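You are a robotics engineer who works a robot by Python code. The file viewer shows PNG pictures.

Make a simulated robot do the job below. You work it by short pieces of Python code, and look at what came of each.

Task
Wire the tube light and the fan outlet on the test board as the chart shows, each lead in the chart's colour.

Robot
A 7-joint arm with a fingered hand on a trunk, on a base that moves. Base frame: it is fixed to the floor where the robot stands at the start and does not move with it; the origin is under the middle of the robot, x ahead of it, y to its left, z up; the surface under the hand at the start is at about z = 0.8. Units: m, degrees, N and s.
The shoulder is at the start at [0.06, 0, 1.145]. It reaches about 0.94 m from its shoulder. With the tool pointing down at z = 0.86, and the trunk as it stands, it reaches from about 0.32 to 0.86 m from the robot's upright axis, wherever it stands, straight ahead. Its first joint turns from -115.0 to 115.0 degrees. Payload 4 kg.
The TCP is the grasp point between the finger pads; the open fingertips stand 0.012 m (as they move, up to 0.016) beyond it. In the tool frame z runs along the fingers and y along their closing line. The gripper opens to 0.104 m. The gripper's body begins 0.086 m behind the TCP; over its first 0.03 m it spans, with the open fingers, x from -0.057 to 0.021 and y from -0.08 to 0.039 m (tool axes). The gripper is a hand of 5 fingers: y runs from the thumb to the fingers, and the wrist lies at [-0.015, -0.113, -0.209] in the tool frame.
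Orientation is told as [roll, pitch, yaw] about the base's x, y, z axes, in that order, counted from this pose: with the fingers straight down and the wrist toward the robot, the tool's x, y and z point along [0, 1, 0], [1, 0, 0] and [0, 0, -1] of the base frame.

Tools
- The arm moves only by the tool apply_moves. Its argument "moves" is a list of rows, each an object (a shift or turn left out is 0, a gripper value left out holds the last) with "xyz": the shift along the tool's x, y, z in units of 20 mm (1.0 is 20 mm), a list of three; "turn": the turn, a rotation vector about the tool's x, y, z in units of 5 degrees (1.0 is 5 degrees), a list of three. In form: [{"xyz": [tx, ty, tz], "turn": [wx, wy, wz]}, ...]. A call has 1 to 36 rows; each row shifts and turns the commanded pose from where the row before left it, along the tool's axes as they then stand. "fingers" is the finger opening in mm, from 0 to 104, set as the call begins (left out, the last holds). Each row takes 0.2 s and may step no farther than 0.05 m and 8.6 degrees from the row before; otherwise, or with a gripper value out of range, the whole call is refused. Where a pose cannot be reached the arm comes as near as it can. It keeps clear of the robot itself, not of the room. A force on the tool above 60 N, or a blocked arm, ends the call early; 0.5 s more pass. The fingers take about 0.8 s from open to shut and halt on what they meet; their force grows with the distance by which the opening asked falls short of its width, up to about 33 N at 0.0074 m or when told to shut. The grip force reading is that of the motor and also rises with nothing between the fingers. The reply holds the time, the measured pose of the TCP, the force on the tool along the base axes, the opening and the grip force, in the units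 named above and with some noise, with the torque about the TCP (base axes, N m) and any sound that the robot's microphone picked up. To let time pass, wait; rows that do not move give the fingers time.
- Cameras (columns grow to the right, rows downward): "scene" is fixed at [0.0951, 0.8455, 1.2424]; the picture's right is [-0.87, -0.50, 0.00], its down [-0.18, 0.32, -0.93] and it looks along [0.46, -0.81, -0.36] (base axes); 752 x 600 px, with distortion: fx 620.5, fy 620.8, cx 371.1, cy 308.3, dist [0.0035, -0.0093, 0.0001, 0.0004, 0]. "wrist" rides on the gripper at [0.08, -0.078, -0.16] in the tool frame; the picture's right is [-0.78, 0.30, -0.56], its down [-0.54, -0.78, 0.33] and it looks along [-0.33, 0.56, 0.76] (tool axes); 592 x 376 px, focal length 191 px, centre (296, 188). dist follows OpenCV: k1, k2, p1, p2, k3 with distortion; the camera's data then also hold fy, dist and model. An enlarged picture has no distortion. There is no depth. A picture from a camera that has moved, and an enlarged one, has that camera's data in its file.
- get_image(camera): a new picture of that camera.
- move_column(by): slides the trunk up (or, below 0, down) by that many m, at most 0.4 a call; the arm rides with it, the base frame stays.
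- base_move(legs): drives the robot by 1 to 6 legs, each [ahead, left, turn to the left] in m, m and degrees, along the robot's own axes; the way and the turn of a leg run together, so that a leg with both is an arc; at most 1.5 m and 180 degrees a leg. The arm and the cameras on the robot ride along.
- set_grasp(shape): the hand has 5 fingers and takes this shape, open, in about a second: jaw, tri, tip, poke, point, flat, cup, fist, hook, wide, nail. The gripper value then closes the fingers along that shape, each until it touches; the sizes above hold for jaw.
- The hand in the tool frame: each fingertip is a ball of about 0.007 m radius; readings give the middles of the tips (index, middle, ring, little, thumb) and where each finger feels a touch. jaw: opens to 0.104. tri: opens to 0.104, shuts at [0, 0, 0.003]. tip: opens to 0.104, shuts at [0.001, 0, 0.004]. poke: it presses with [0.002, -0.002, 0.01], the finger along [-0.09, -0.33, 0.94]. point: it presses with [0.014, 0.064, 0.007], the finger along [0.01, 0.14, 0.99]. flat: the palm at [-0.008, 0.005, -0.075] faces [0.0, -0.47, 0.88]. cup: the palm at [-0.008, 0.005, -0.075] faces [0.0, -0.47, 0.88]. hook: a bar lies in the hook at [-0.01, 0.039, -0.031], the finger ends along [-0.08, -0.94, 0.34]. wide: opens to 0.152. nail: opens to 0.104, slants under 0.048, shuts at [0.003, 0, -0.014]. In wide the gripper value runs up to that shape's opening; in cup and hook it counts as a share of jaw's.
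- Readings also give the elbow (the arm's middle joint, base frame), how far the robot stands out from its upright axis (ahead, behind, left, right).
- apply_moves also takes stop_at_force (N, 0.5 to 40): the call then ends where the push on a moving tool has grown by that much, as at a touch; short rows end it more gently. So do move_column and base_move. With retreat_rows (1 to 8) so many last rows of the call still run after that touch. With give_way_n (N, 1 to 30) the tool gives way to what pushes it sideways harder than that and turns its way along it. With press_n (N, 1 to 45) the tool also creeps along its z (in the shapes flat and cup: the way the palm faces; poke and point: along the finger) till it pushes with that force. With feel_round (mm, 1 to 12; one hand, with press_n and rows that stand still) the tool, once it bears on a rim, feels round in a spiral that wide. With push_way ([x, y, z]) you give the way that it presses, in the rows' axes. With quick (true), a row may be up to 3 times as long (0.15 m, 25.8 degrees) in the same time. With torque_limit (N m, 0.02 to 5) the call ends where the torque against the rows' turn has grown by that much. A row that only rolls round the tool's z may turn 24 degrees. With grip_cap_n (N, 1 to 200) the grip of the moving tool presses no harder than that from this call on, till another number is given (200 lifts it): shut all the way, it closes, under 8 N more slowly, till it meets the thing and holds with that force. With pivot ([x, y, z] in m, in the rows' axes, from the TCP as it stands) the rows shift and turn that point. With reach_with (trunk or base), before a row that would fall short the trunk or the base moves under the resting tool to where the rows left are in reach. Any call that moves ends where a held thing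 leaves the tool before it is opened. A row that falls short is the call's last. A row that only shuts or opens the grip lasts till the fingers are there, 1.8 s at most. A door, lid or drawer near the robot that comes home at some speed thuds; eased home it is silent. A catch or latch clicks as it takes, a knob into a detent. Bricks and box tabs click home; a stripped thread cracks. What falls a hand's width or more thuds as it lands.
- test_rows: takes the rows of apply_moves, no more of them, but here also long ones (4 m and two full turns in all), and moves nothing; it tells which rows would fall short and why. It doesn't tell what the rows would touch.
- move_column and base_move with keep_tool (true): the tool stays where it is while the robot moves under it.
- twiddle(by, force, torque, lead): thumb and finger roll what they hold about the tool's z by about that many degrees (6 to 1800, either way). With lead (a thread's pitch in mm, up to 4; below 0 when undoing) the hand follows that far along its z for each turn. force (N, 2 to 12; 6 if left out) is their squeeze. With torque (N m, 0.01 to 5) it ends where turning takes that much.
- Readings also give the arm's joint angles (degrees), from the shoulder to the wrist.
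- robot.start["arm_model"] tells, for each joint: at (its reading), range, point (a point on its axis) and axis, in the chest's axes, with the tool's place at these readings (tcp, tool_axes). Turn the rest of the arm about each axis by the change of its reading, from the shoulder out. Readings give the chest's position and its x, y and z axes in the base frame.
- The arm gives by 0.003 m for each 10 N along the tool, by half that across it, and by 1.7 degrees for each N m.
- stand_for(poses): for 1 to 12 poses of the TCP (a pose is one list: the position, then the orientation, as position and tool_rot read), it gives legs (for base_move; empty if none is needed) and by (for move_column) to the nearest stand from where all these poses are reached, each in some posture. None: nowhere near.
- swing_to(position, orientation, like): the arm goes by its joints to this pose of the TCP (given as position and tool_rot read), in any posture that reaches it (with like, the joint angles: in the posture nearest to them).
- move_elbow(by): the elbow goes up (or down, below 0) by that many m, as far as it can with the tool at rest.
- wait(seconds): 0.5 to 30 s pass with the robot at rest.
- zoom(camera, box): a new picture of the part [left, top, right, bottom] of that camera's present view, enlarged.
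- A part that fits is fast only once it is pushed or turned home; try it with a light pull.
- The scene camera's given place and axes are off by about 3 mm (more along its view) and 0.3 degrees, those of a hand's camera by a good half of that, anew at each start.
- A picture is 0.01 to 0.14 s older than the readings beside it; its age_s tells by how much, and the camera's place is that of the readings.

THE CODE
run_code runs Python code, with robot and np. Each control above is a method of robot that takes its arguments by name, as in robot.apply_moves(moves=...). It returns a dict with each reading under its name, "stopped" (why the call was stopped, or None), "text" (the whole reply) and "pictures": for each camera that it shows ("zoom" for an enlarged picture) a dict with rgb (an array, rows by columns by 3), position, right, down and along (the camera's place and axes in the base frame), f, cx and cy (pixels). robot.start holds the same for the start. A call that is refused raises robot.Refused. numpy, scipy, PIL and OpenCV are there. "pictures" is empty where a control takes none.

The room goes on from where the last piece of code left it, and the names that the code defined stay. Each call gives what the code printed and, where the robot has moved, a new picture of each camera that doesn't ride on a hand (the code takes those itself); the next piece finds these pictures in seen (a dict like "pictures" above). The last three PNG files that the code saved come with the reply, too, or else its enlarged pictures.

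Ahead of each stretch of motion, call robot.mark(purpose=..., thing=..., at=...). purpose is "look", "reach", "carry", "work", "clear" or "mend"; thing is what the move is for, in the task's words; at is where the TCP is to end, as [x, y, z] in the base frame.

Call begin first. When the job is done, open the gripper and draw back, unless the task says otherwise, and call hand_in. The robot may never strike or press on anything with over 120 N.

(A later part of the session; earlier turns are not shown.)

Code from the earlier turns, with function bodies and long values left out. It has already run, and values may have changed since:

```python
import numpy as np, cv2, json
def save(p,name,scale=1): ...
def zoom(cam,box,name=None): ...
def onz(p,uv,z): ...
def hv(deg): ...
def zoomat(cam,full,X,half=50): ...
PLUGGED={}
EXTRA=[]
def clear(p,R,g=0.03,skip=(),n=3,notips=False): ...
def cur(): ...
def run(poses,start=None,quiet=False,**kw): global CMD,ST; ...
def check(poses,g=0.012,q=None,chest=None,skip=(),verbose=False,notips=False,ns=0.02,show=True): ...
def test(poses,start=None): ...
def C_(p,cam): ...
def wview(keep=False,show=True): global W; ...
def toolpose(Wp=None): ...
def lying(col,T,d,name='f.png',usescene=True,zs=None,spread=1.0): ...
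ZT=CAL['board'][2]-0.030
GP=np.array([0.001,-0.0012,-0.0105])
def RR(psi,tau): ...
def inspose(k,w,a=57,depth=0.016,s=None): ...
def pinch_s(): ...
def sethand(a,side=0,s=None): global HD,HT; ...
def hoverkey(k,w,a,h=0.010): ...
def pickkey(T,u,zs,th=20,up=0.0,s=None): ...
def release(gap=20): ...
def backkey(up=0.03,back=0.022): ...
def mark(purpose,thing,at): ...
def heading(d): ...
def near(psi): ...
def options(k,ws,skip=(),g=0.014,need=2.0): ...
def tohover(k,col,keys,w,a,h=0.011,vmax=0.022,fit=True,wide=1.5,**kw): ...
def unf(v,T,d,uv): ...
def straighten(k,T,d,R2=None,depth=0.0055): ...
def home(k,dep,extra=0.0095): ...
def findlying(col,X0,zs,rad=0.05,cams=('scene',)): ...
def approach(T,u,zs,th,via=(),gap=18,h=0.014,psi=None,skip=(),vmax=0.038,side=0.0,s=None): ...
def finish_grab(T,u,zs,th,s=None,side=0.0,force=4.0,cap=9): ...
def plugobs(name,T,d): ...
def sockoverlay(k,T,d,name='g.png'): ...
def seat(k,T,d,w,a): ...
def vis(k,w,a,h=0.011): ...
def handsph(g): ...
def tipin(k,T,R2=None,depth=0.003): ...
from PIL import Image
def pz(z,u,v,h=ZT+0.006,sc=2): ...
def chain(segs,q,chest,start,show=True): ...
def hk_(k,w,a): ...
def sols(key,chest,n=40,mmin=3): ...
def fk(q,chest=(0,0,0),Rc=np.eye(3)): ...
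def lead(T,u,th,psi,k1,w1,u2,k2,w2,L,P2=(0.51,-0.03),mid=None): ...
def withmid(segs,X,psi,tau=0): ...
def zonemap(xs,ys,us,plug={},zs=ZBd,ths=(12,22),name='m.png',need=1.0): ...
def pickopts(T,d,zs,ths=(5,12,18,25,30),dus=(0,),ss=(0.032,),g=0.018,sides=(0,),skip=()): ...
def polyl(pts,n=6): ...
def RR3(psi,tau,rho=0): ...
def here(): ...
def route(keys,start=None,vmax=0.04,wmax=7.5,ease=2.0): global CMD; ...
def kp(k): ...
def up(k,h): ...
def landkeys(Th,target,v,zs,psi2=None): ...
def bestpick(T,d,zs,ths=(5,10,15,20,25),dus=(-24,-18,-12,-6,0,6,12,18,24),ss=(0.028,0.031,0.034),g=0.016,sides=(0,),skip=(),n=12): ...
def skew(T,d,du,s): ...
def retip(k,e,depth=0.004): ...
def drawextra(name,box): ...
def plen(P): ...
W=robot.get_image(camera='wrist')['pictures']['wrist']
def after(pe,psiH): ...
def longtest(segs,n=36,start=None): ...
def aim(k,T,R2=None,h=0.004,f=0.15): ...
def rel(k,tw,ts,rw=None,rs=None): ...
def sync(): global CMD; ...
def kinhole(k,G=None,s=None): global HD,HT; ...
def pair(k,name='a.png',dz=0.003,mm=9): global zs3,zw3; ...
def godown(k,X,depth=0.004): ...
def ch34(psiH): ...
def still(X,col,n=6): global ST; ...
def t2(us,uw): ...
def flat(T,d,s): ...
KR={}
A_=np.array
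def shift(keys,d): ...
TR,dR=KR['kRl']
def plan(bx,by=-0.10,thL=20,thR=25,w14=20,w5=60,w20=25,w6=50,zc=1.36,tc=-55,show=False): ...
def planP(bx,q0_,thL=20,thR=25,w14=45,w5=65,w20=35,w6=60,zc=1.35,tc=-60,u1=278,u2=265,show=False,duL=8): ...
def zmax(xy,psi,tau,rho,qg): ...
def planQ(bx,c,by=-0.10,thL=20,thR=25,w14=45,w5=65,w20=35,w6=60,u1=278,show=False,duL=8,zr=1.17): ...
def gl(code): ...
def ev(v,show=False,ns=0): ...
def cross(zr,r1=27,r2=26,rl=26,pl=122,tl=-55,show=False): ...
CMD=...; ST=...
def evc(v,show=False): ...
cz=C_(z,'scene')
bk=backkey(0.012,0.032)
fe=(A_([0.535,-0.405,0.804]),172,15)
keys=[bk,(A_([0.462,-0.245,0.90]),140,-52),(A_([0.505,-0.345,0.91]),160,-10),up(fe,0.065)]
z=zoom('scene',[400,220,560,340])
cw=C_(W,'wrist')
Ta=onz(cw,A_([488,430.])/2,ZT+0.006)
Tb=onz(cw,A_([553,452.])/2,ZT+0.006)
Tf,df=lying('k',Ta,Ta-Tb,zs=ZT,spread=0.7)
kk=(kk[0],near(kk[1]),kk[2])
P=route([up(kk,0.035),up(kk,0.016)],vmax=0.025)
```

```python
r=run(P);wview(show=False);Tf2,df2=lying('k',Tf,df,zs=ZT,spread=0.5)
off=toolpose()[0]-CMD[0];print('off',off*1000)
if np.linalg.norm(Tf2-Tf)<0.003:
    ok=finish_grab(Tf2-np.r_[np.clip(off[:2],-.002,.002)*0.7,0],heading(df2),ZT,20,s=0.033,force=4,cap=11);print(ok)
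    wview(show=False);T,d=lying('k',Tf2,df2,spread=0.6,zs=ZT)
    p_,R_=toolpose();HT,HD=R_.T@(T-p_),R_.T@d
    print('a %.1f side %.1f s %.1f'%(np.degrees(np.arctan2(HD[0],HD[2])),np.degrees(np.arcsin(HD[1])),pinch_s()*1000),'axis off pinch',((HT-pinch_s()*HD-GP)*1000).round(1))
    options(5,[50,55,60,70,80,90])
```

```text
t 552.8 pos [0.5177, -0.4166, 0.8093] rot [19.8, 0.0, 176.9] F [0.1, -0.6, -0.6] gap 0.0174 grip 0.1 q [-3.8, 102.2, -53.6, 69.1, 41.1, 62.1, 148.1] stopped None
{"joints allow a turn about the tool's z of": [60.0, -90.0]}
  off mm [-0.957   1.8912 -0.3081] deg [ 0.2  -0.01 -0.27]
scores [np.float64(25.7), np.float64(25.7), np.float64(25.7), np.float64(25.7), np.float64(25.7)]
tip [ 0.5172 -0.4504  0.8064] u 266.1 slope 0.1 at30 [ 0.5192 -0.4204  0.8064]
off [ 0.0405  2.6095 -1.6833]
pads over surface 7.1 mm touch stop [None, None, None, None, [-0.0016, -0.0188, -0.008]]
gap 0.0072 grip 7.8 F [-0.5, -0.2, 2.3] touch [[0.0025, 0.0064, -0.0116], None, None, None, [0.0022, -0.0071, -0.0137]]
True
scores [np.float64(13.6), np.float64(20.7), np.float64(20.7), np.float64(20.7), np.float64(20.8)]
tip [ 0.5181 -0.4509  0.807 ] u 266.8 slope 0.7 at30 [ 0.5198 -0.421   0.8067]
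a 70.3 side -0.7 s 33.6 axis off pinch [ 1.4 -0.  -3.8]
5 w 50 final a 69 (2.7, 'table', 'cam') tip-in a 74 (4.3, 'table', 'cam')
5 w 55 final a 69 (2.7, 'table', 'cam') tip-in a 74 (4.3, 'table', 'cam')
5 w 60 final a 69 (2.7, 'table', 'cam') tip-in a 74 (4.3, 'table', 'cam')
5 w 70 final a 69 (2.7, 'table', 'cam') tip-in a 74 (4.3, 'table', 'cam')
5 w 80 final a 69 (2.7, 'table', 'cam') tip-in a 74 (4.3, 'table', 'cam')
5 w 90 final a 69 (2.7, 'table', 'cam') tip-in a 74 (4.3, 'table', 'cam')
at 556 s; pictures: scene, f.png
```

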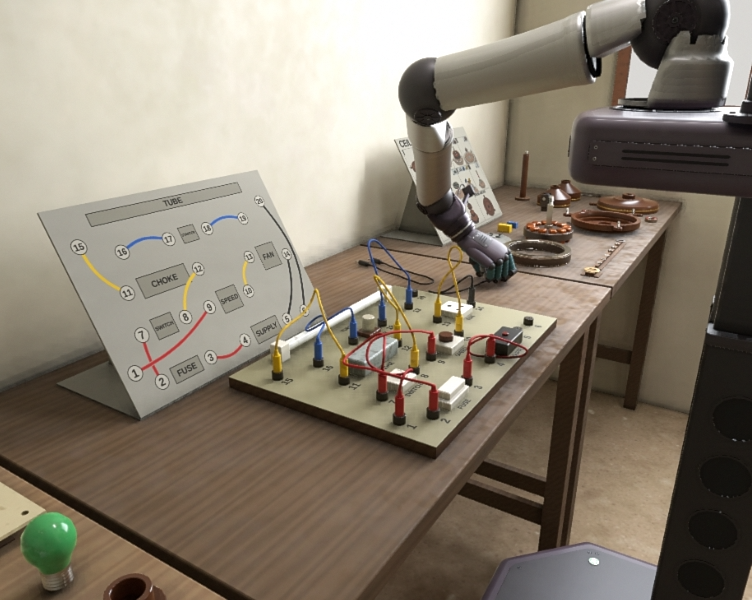

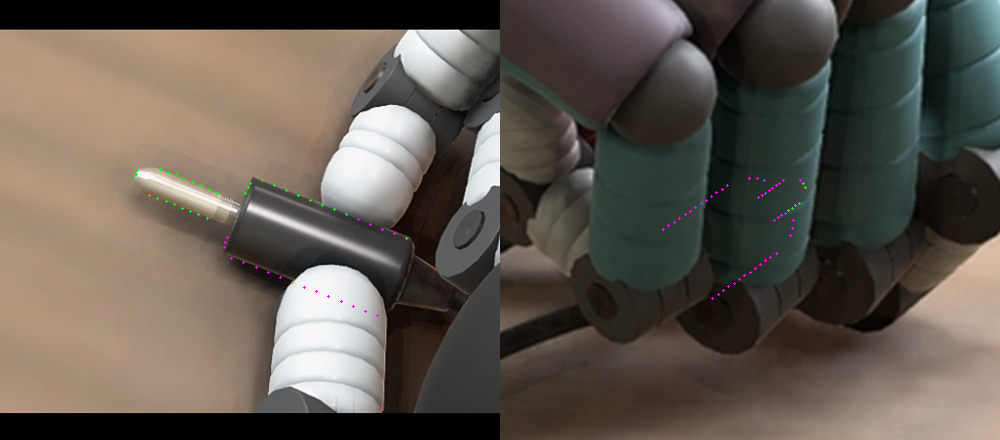

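```python
sethand(74,0,0.034)
g_,psi_,tau_=here();psi_%=360
hk=hoverkey(5,62,68,0.011);mark('carry','black plug to socket 5',kp(hk)[0])
keys=[(g_+[0,0.003,0.04],psi_,tau_-4),(A_([0.50,-0.33,0.99]),170,-25),(A_([0.44,-0.19,1.07]),158,-50),(A_([0.385,-0.105,0.99]),153,-60)]
T,d=tohover(5,'k',keys,62,68,h=0.011,vmax=0.03)
pair(5,dz=0.005)
z=zoom('scene',[400,200,600,370]);save(z,'z1.png')
```

```text
rows 24 ik err 0.0000 margin 19 q end [ 22.  92. -21. 104.  60.  83.  79.] clear (6.3, 'table', 'ttip', 0) arm 0.109
every row is in reach
t 561.8 pos [0.3749, -0.0956, 0.8707] rot [-68.0, 0.3, 151.9] F [0.1, -0.5, 0.1] gap 0.0049 grip 4.6 q [22.8, 92.9, -21.0, 102.7, 59.9, 82.2, 78.6] stopped None
{'touch': [[0.0025, 0.0033, -0.0119], None, None, None, [0.0017, -0.0065, -0.0114]], "joints allow a turn about the tool's z of": [70.0, -80.0]}
  off mm [-0.0736 -1.0159 -1.329 ] deg [-0.14 -0.26 -0.1 ]
rings [5, 6] corr [-0.12  1.35 -0.08 -0.34 -0.1  -0.07] max res 0.3
scores [np.float64(37.2), np.float64(38.2), np.float64(38.2), np.float64(38.2), np.float64(38.2)]
a 73.4 side 0.0 s 34.4 axis off pinch [-0.1  0.5  0.4]
tip-socket [0.3122 0.1496 8.6132] [-0.0401 -0.0843 -0.9956]
ring expected at [155. 261.] [976. 508.]
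at 562 s; pictures: scene, f.png, a.png, z1.png
```

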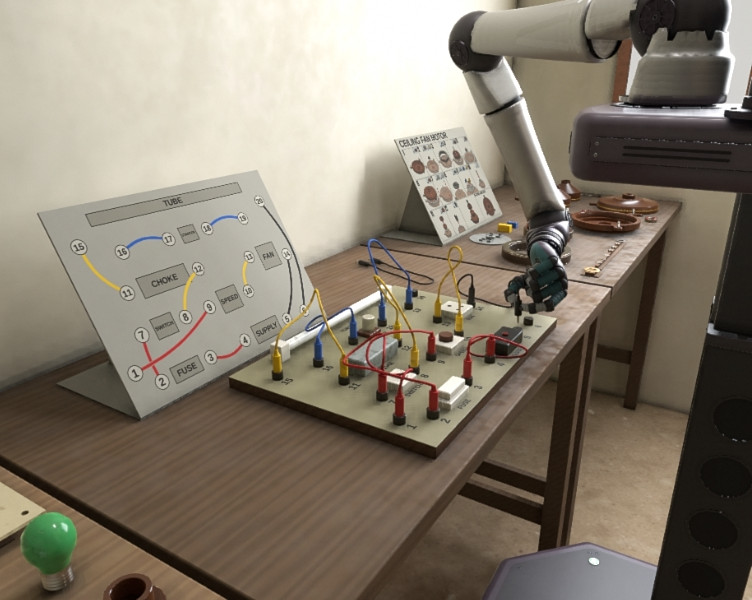

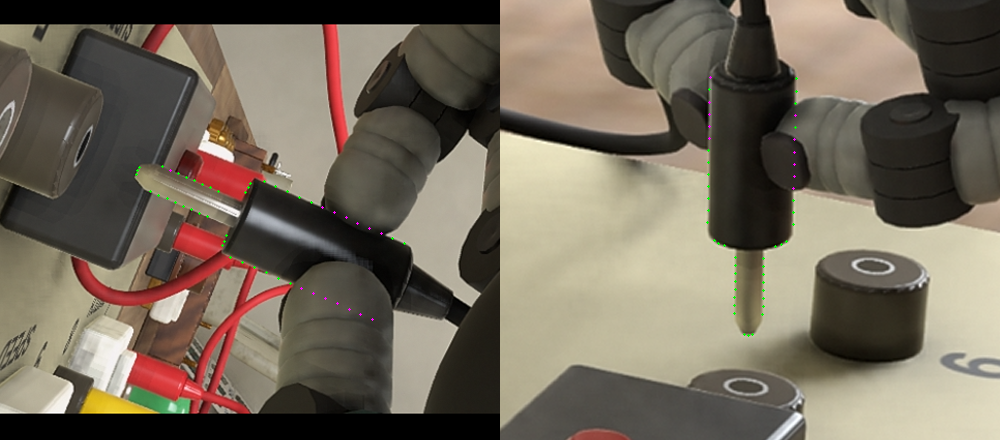

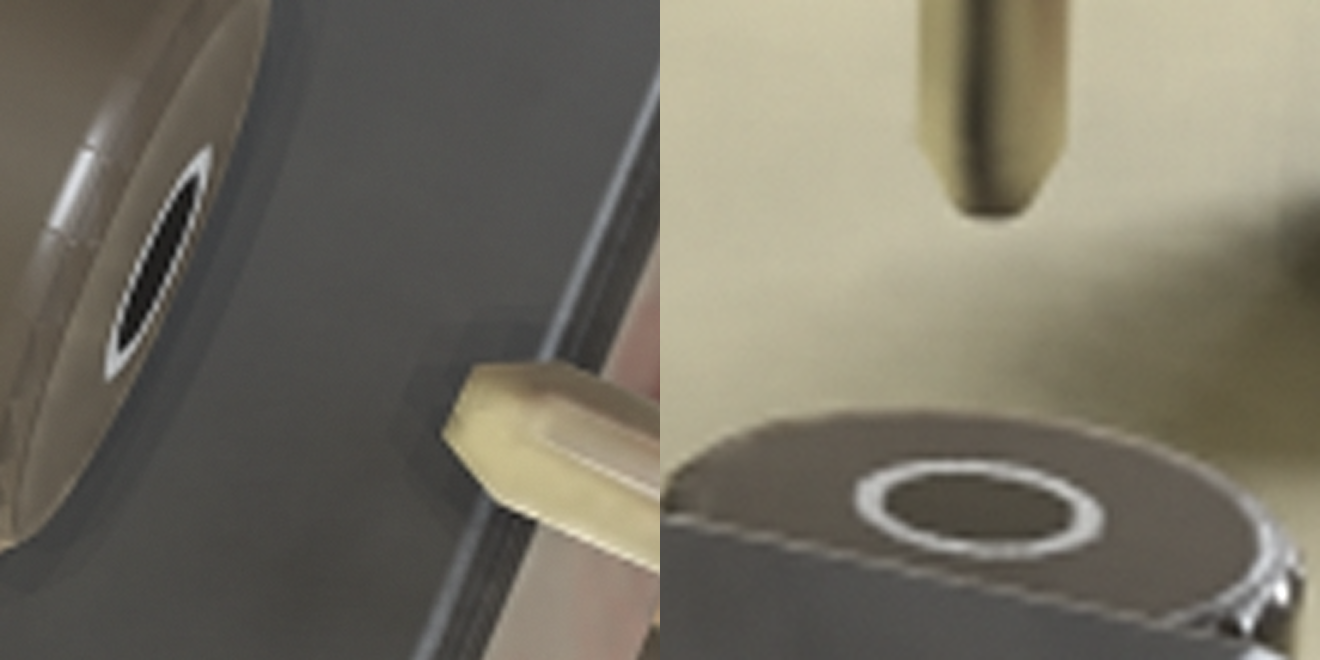

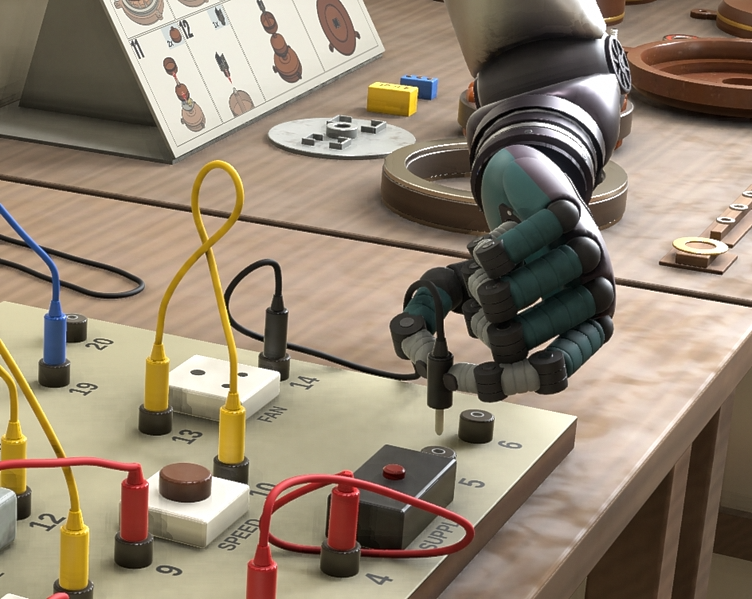

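```python
z=zoom('scene',[485,255,575,335]);save(z,'z1.png')
zw=zoom('wrist',[200,130,400,330]);save(zw,'z2.png')
Image.fromarray(W['rgb']).resize((1184,752),Image.BICUBIC).save('w.png')
```

```text
at 562 s; pictures: z1.png, z2.png, w.png
```

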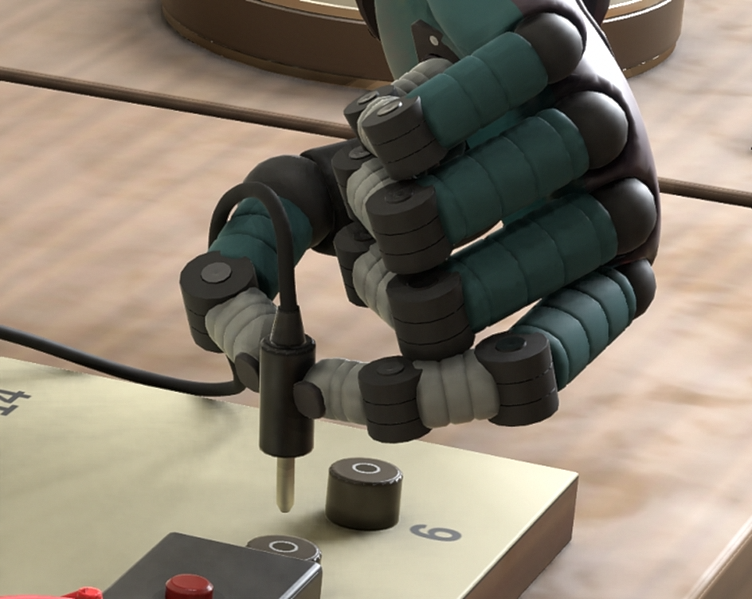

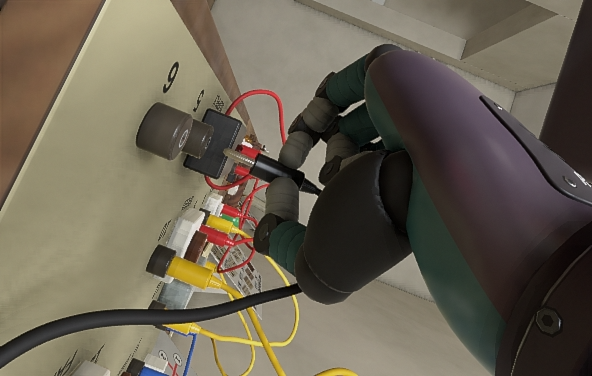

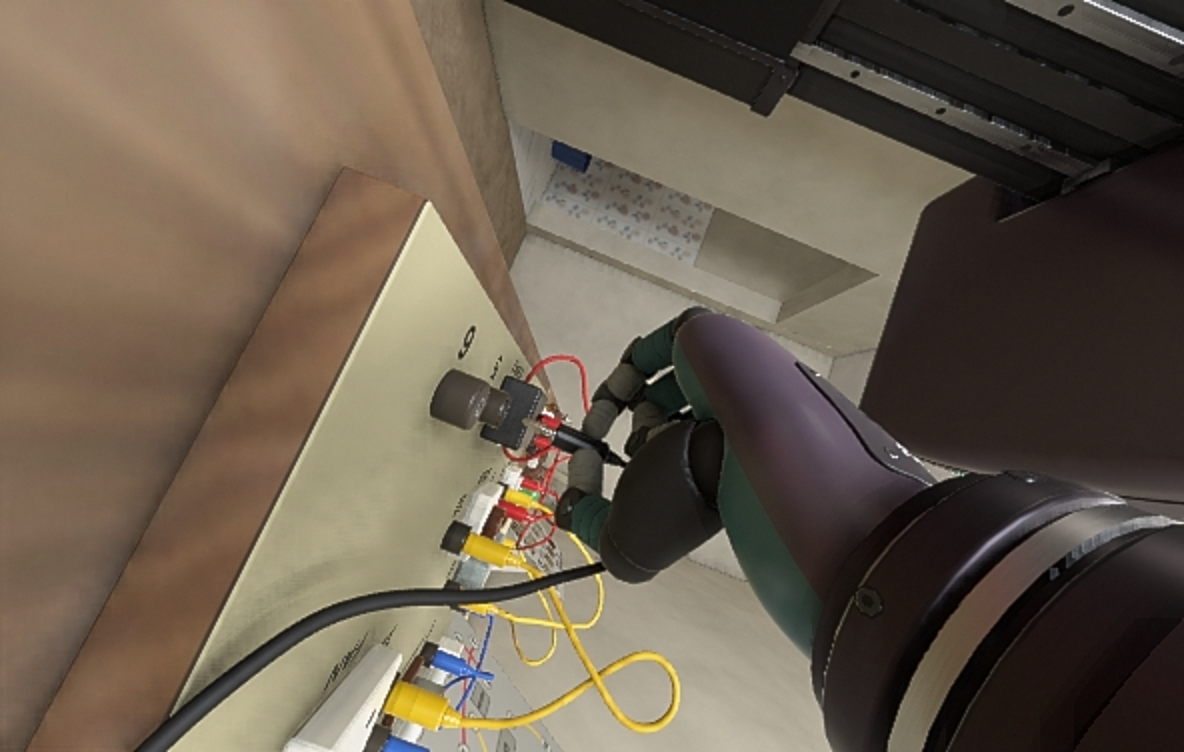

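```python
X=rel(5,(458,400),(990,209),(159,264),(980,509))
G=HT-pinch_s()*HD; s=pinch_s()
mark('work','black plug into socket 5',inspose(5,62,66,s=s)[0])
r=godown(5,X,0.004)
wview(show=False);pair(5)
```

```text
tip-socket [0.3949 0.2156 8.5473] miss [0.012 0.012]
t 563.5 pos [0.3736, -0.0947, 0.8583] rot [-67.9, 0.2, 151.8] F [0.1, -0.4, 0.7] gap 0.0046 grip 5.0 q [23.2, 94.7, -20.5, 100.8, 60.3, 81.8, 78.9] stopped None
{'touch': [[0.0033, 0.0046, -0.0111], None, None, None, [0.0017, -0.0072, -0.0119]], "joints allow a turn about the tool's z of": [60.0, -80.0]}
  off mm [-0.9787  0.0997 -1.1817] deg [-0.18 -0.13 -0.2 ]
ring expected at [226. 288.] [985. 438.]
at 563 s; pictures: scene, a.png
```

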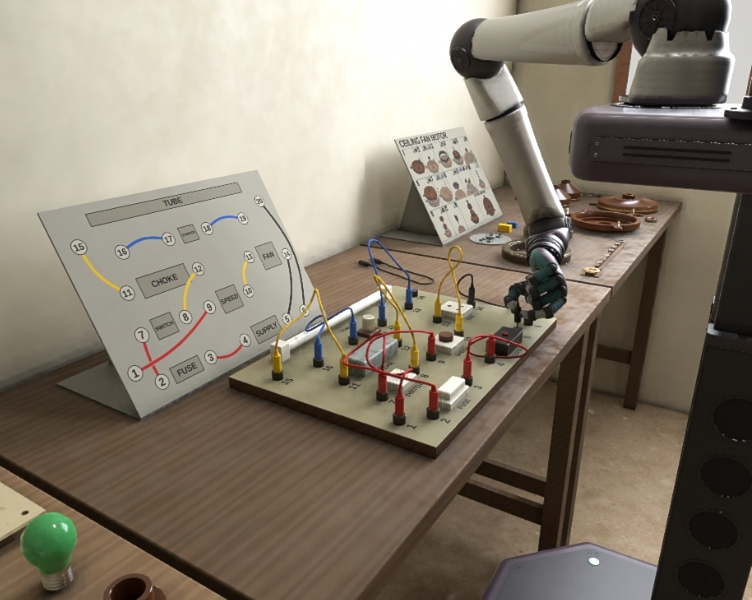

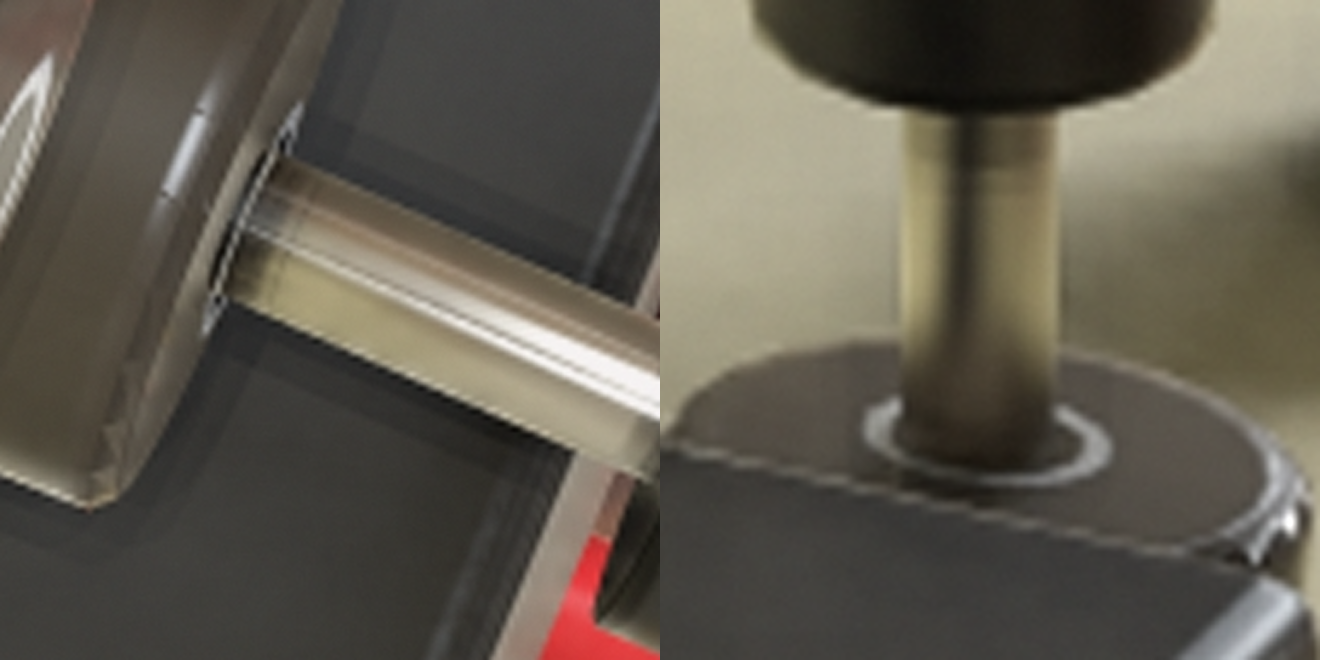

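```python
sync();T,d=kinhole(5,G,s)
print(clear(*inspose(5,62,66,depth=0.021,s=s),0.012,skip=('s5',),n=4))
ok=seat(5,T,d,62,66)
if ok: PLUGGED[5]=1
wview(show=False)
z=zoom('scene',[440,250,590,370]);save(z,'z1.png')
z2=zoom('scene',[345,240,445,310]);save(z2,'z2.png')
Image.fromarray(W['rgb']).resize((1184,752),Image.BICUBIC).save('w.png')
```

```text
depth 3.1 lean [ 0.001 -0.116] a 73.8 side -3.0
[(11.1, 'supply', 'idip'), (14.4, 'table', 'cam'), (15.0, 's6', 'tmcp'), (16.3, 'board', 'itip')]
t 566.0 pos [0.3735, -0.0991, 0.8429] rot [-66.1, 0.2, 151.7] F [-0.6, 0.3, 14.5] gap 0.0029 grip 27.9 q [23.2, 96.1, -20.4, 99.0, 61.0, 80.7, 80.4] stopped None
{'touch': [[0.0008, 0.0047, -0.0074], None, None, None, [-0.0006, -0.0054, -0.0095]], "joints allow a turn about the tool's z of": [50.0, -100.0], 'heard': 'snap'}
SNAP clear [(11.7, 'supply', 'idip')]
at 566 s; pictures: scene, z1.png, z2.png, w.png
```

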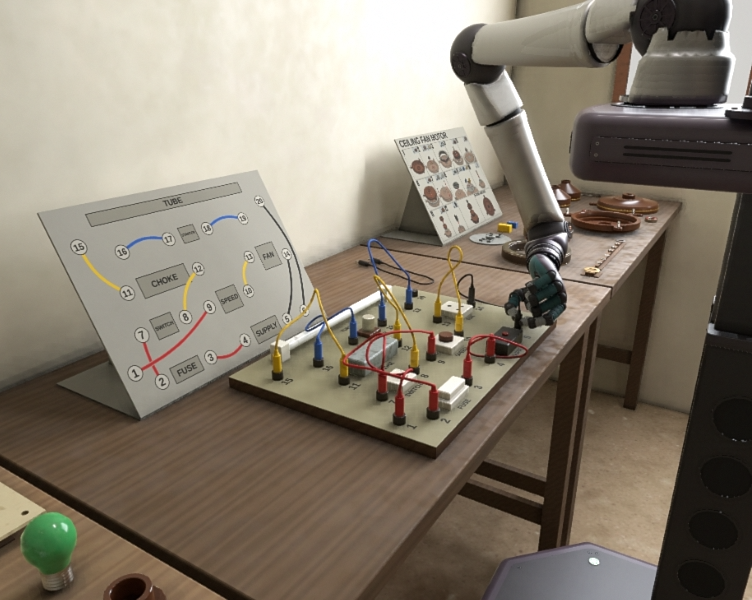

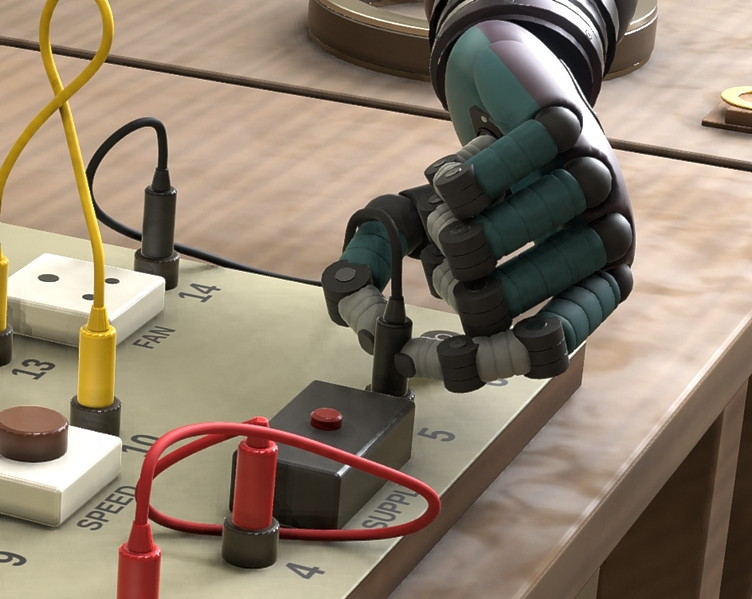

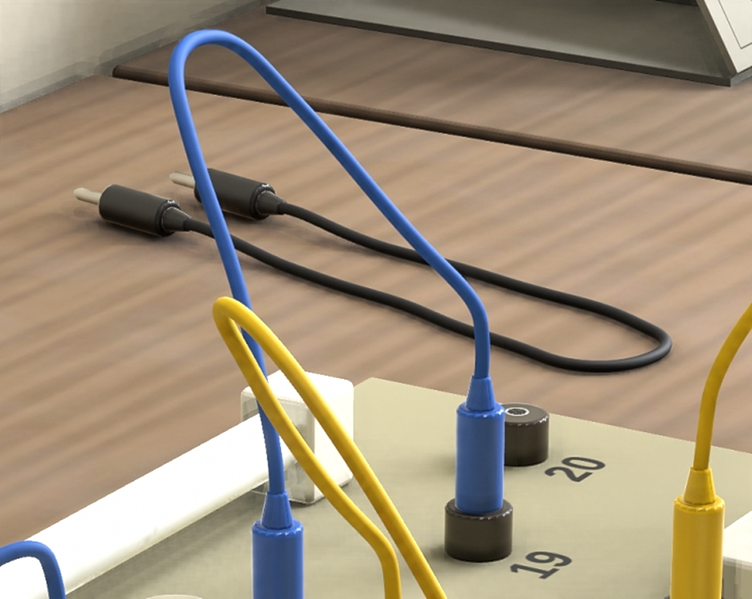

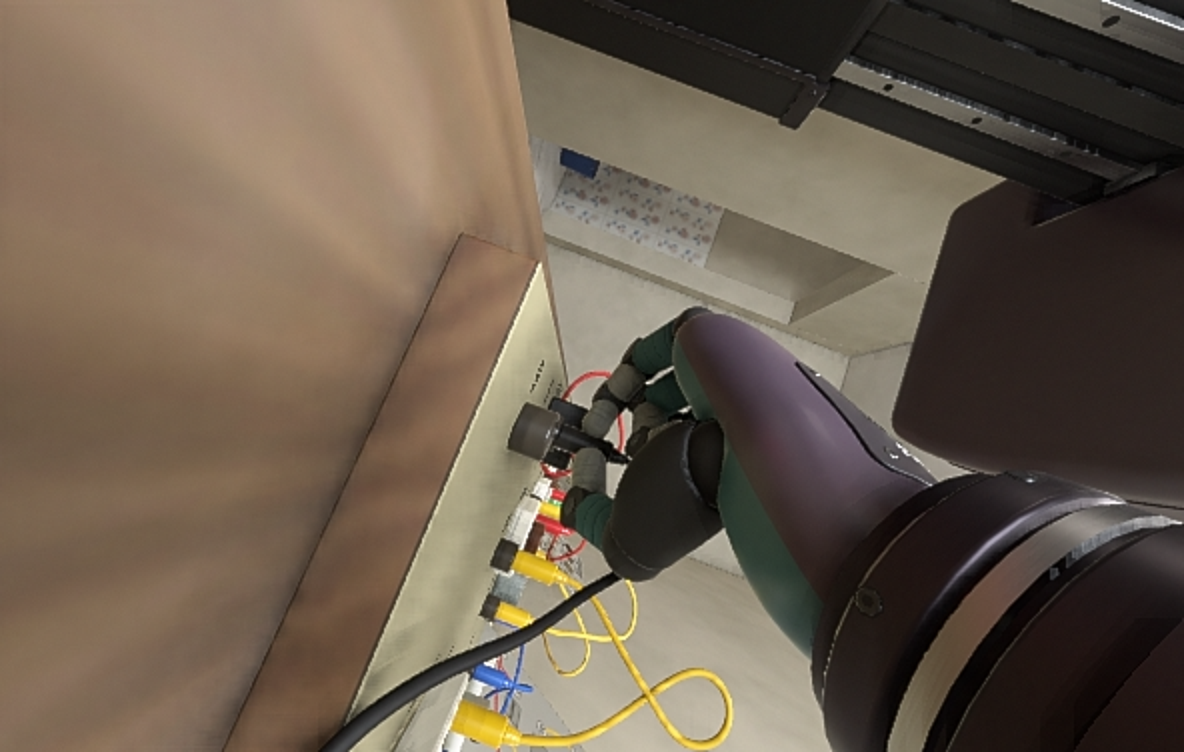

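```python
EXTRA[:]=[e for e in EXTRA if e[0] not in('kRl','kRr','k145')]
EXTRA.append(('k145',polyl([(0.486,-0.192,0.875),(0.50,-0.195,0.888),(0.53,-0.215,0.86),(0.52,-0.235,0.83),(0.45,-0.225,0.825),(0.425,-0.19,0.835)]),0.004))
plugobs('kRr',*KR['kRr'])
pickopts(TR,dR,ZT,ths=(22,),dus=(-15,-8,0,8,15),g=0.015,sides=(-0.002,),ss=(0.033,))
bestpick(TR,dR,ZT,ths=(15,22,28),g=0.015,sides=(-0.002,),n=5)
kR=pickkey(TR,heading(dR),ZT,22,s=0.033);kR=(kR[0]-0.002*hv(kR[1]),kR[1]%360,kR[2])
bk=backkey(0.013,0.045)
keysR=[bk,(A_([0.365,-0.205,0.905]),156,-56),(A_([0.47,-0.30,0.95]),185,-25),(A_([0.67,-0.355,0.93]),232,12),up(kR,0.05),up(kR,0.02)]
P=route(keysR,vmax=0.042);qe=check(P,0.016,ns=0);test(P)
h20=hoverkey(20,32,68,0.011)
for k1,k2 in((((0.79,-0.345,0.94),250,5,8),((0.69,-0.25,0.97),195,-28,18)),(((0.78,-0.34,0.94),250,0,10),((0.66,-0.24,0.96),185,-35,15))):
    print(chain([('pick',[kR]),('to20',[up(kR,0.05),(A_(k1[0]),)+k1[1:],(A_(k2[0]),)+k2[1:],up(h20,0.04),h20])],qe,A_(ST['chest position']),P[-1],True)[1])
```

```text
s 0.033 du -15 side -0.002 th 22 [(-10.6, 'kRr', 'idip'), (37.3, 'wall', 'cam'), (112.3, 'chart', 'wr3')]
s 0.033 du -8 side -0.002 th 22 [(-10.3, 'kRr', 'idip'), (46.0, 'wall', 'cam'), (111.4, 'holder', 'wr1')]
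s 0.033 du 0 side -0.002 th 22 [(-11.2, 'kRr', 'idip'), (56.8, 'wall', 'cam'), (104.2, 'holder', 'wr2')]
s 0.033 du 8 side -0.002 th 22 [(-11.1, 'kRr', 'idip'), (68.5, 'wall', 'cam'), (98.3, 'holder', 'wr2')]
s 0.033 du 15 side -0.002 th 22 [(-9.5, 'kRr', 'idip'), (79.1, 'wall', 'cam'), (95.6, 'holder', 'wr2')]
(0.028, 24, -0.002, 15, [(-1.1, 'kRr', 'idip'), (66.8, 'wall', 'cam')])
(0.028, 24, -0.002, 22, [(-1.5, 'kRr', 'mpip'), (86.9, 'wall', 'cam')])
(0.028, 18, -0.002, 22, [(-4.3, 'kRr', 'idip'), (78.4, 'wall', 'cam')])
(0.028, 18, -0.002, 28, [(-4.5, 'kRr', 'rpip'), (85.2, 'holder', 'wr2')])
(0.028, 18, -0.002, 15, [(-4.2, 'kRr', 'idip'), (56.8, 'wall', 'cam')])
rows 24 ik err 0.0000 margin 30 q end [-10. 108. -62.  45.  32.  33. 111.] clear (5.4, 'P5', 'ttip', 0) arm 0.085
every row is in reach
   pick 1 err 0.000 margin 39 j4 dq 4 [ -9. 111. -63.  41.  32.  34. 113.]
   to20 23 err 0.000 margin 20 j6 dq 9 [ 25.  91. -19.  80.  85.  92. 111.]
['pick m39(j4)', 'to20 m20(j6)']
   pick 1 err 0.000 margin 39 j4 dq 4 [ -9. 111. -63.  41.  32.  34. 113.]
   to20 23 err 0.000 margin 20 j6 dq 10 [ 25.  91. -19.  80.  85.  92. 111.]
['pick m39(j4)', 'to20 m20(j6)']
at 566 s; pictures: scene
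```

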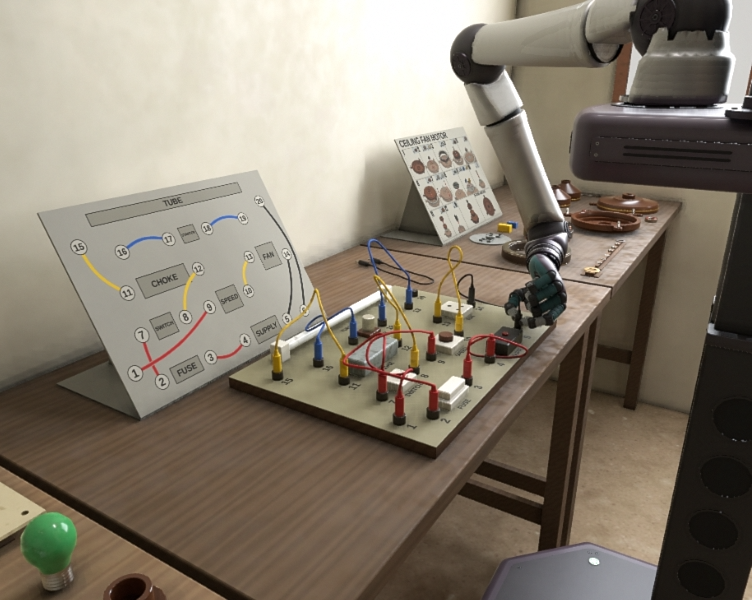

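```python
Ts,us=skew(TR,dR,18,0.030)
kR=pickkey(Ts,us,ZT,18,s=0.030);kR=(kR[0]-0.002*hv(kR[1]),kR[1]%360,kR[2])
keysR=[bk,(A_([0.365,-0.205,0.905]),156,-56),(A_([0.47,-0.30,0.95]),190,-25),(A_([0.67,-0.355,0.93]),245,10),up(kR,0.055),up(kR,0.026)]
P=route(keysR,vmax=0.042);qe=check(P,0.016,ns=0)
if test(P):
    mark('clear','black plug in socket 5',kp(bk)[0]);release(18)
    mark('reach','last black lead',kp(kR)[0])
    P=route(keysR,vmax=0.042);r=run(P,fingers=15)
    wview(show=False)
    z=zoom('scene',[440,250,590,370]);save(z,'z1.png')
    Image.fromarray(W['rgb']).resize((1184,752),Image.BICUBIC).save('w.png')
```

```text
rows 25 ik err 0.0000 margin 30 q end [ -7. 101. -51.  53.  31.  18.  85.] clear (5.7, 'P5', 'ttip', 0) arm 0.085
every row is in reach
t 572.9 pos [0.8242, -0.3624, 0.8219] rot [18.1, -0.5, -85.3] F [0.5, -0.2, -0.7] gap 0.0151 grip 0.0 q [-7.3, 100.7, -50.5, 53.5, 29.7, 17.4, 85.1] stopped None
{"joints allow a turn about the tool's z of": [50.0, -140.0]}
  off mm [ 1.0032 -2.8751  2.3586] deg [-0.49 -0.14 -0.13]
at 573 s; pictures: scene, z1.png, w.png
```

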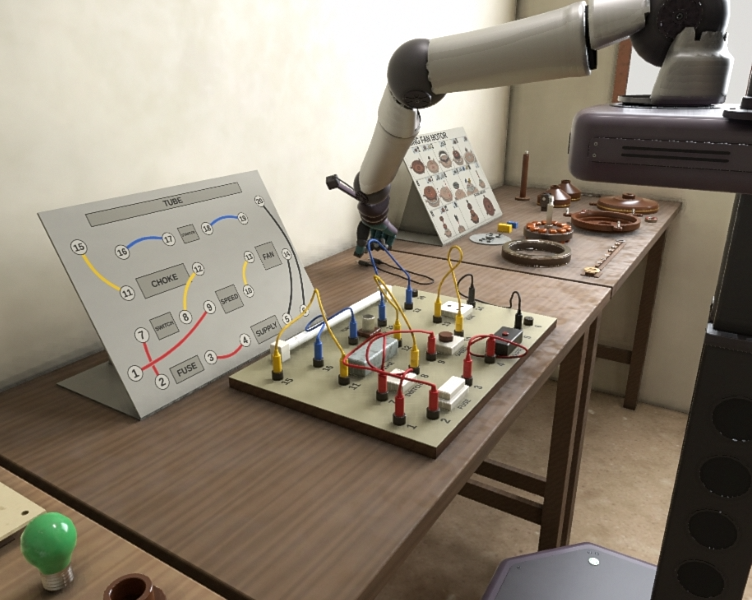

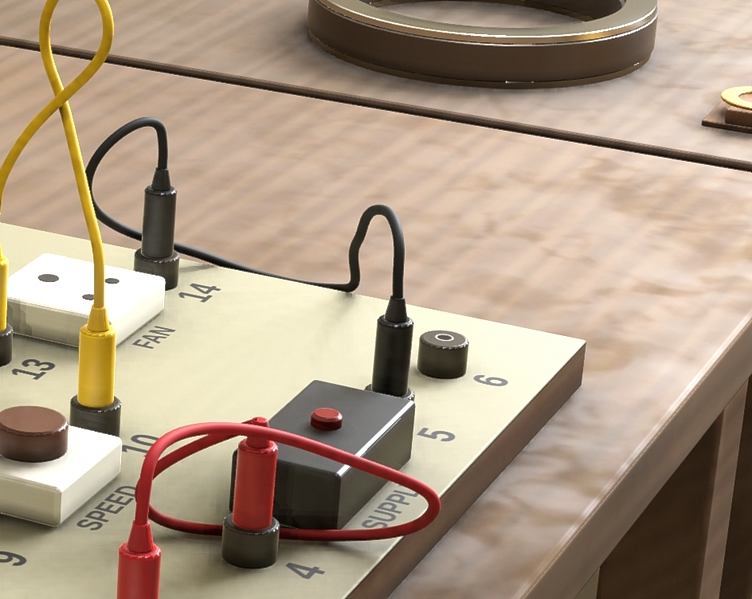

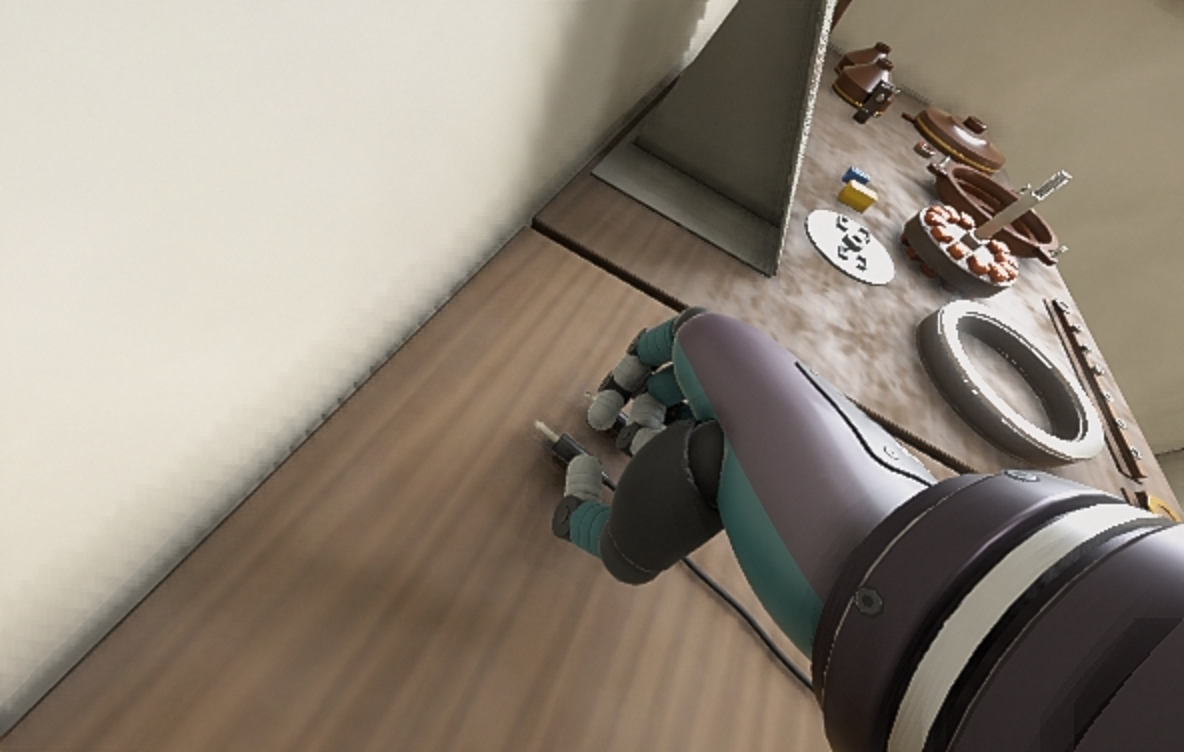

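```python
cw=C_(W,'wrist');Ta=onz(cw,A_([537,423.])/2,ZT+0.006);Tb=onz(cw,A_([586,393.])/2,ZT+0.006);print(Ta,Tb)
TR2,dR2=lying('k',Ta,dR,zs=ZT,spread=0.7)
Tn,dn=KR['kRr'];zw=zoomat('wrist',W,(TR2+Tn)/2-0.02*dR,half=60);save(zw,'z2.png')
print('old',TR,Tn,'tool by cam - readings',(toolpose()[0]-cur()[0])*1000)
```

```text
[ 0.8495 -0.3705  0.8062] [ 0.833  -0.4018  0.8062]
scores [np.float64(28.3), np.float64(27.3), np.float64(28.4), np.float64(28.3), np.float64(28.9)]
tip [ 0.8505 -0.372   0.8059] u 338.6 slope -0.6 at30 [ 0.8226 -0.3611  0.8062]
old [ 0.8509 -0.368   0.8066] [ 0.8338 -0.3991  0.8062] tool by cam - readings [-1.2874  2.0864 -0.8161]
at 573 s; pictures: f.png, z2.png
```

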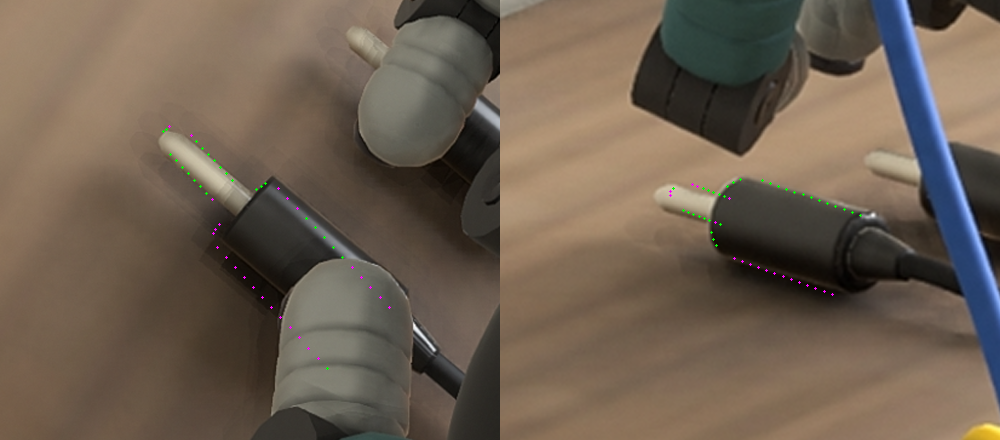

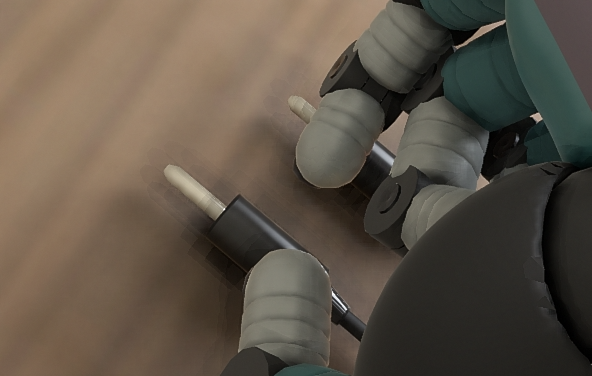

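```python
czw=C_(zw,'wrist');pts_=[onz(czw,u_,ZT+0.0062) for u_ in((167,169),(224,217),(341,310))];print(np.round(pts_,4))
dR2=pts_[2]-pts_[0];dR2=-dR2/np.linalg.norm(dR2);TR2=pts_[0];print(heading(dR2),np.linalg.norm(pts_[1]-pts_[0]))
Tn2=onz(czw,(292,99),ZT+0.0062);Bn=onz(czw,(378,165),ZT+0.0062);dn2=(Tn2-Bn)/np.linalg.norm(Tn2-Bn);print(Tn2,heading(dn2))
EXTRA[:]=[e for e in EXTRA if e[0]!='kRr'];plugobs('kRr',Tn2,dn)
bestpick(TR2,dR2,ZT,ths=(14,18,22),dus=(12,15,18,21,24),ss=(0.028,0.030,0.032),g=0.015,sides=(-0.0015,),n=14)
```

```text
[[ 0.8503 -0.3704  0.8064]
 [ 0.8345 -0.3666  0.8064]
 [ 0.8031 -0.36    0.8064]]
347.6297304448493 0.016304818114669946
[ 0.8326 -0.4013  0.8064] 348.5507558557425
(0.028, 24, -0.0015, 18, [(-0.3, 'kRr', 'idip'), (77.0, 'wall', 'cam')])
(0.028, 24, -0.0015, 14, [(-0.2, 'kRr', 'idip'), (65.6, 'wall', 'cam')])
(0.028, 21, -0.0015, 22, [(-1.9, 'kRr', 'idip'), (84.2, 'wall', 'cam')])
(0.028, 21, -0.0015, 18, [(-1.9, 'kRr', 'idip'), (72.6, 'wall', 'cam')])
(0.028, 21, -0.0015, 14, [(-1.8, 'kRr', 'idip'), (60.5, 'wall', 'cam')])
(0.028, 24, -0.0015, 22, [(-1.6, 'kRr', 'mpip'), (87.6, 'wall', 'idip')])
(0.03, 24, -0.0015, 22, [(-2.2, 'kRr', 'idip'), (89.6, 'wall', 'idip')])
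(0.03, 24, -0.0015, 18, [(-2.1, 'kRr', 'idip'), (78.9, 'wall', 'cam')])
(0.03, 24, -0.0015, 14, [(-2.0, 'kRr', 'idip'), (67.6, 'wall', 'cam')])
(0.028, 18, -0.0015, 22, [(-3.5, 'kRr', 'idip'), (80.0, 'wall', 'cam')])
(0.028, 18, -0.0015, 18, [(-3.5, 'kRr', 'idip'), (68.1, 'wall', 'cam')])
(0.028, 18, -0.0015, 14, [(-3.4, 'kRr', 'idip'), (55.4, 'wall', 'cam')])
(0.03, 21, -0.0015, 22, [(-3.8, 'kRr', 'idip'), (86.2, 'wall', 'cam')])
(0.03, 21, -0.0015, 18, [(-3.7, 'kRr', 'idip'), (74.5, 'wall', 'cam')])
at 573 s; pictures: none, as the robot has not moved
```

```python
Ts,us=skew(TR2,dR2,21,0.0305)
off=toolpose()[0]-CMD[0];print('off',off*1000)
ok=finish_grab(Ts-np.r_[off[:2]*0.6,0],us,ZT,19,s=0.0305,side=-0.0015,force=5,cap=11);print(ok)
wview(show=False);p_,R_=toolpose();zw=zoomat('wrist',W,p_+R_@GP,half=60);save(zw,'z2.png')
z2=zoom('scene',[335,220,435,300]);save(z2,'z1.png')
```

```text
off [-0.2842 -0.7887  1.5424]
pads over surface 9.6 mm None [[-0.0045, 0.035, -0.0207], None, [-0.0289, 0.0248, -0.0266], None, None]
gap 0.0078 grip 5.5 F [0.6, -0.5, -0.5] touch [[0.0012, 0.0049, -0.0107], None, None, None, [0.0004, -0.0065, -0.0102]]
True
at 576 s; pictures: scene, z2.png, z1.png
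```

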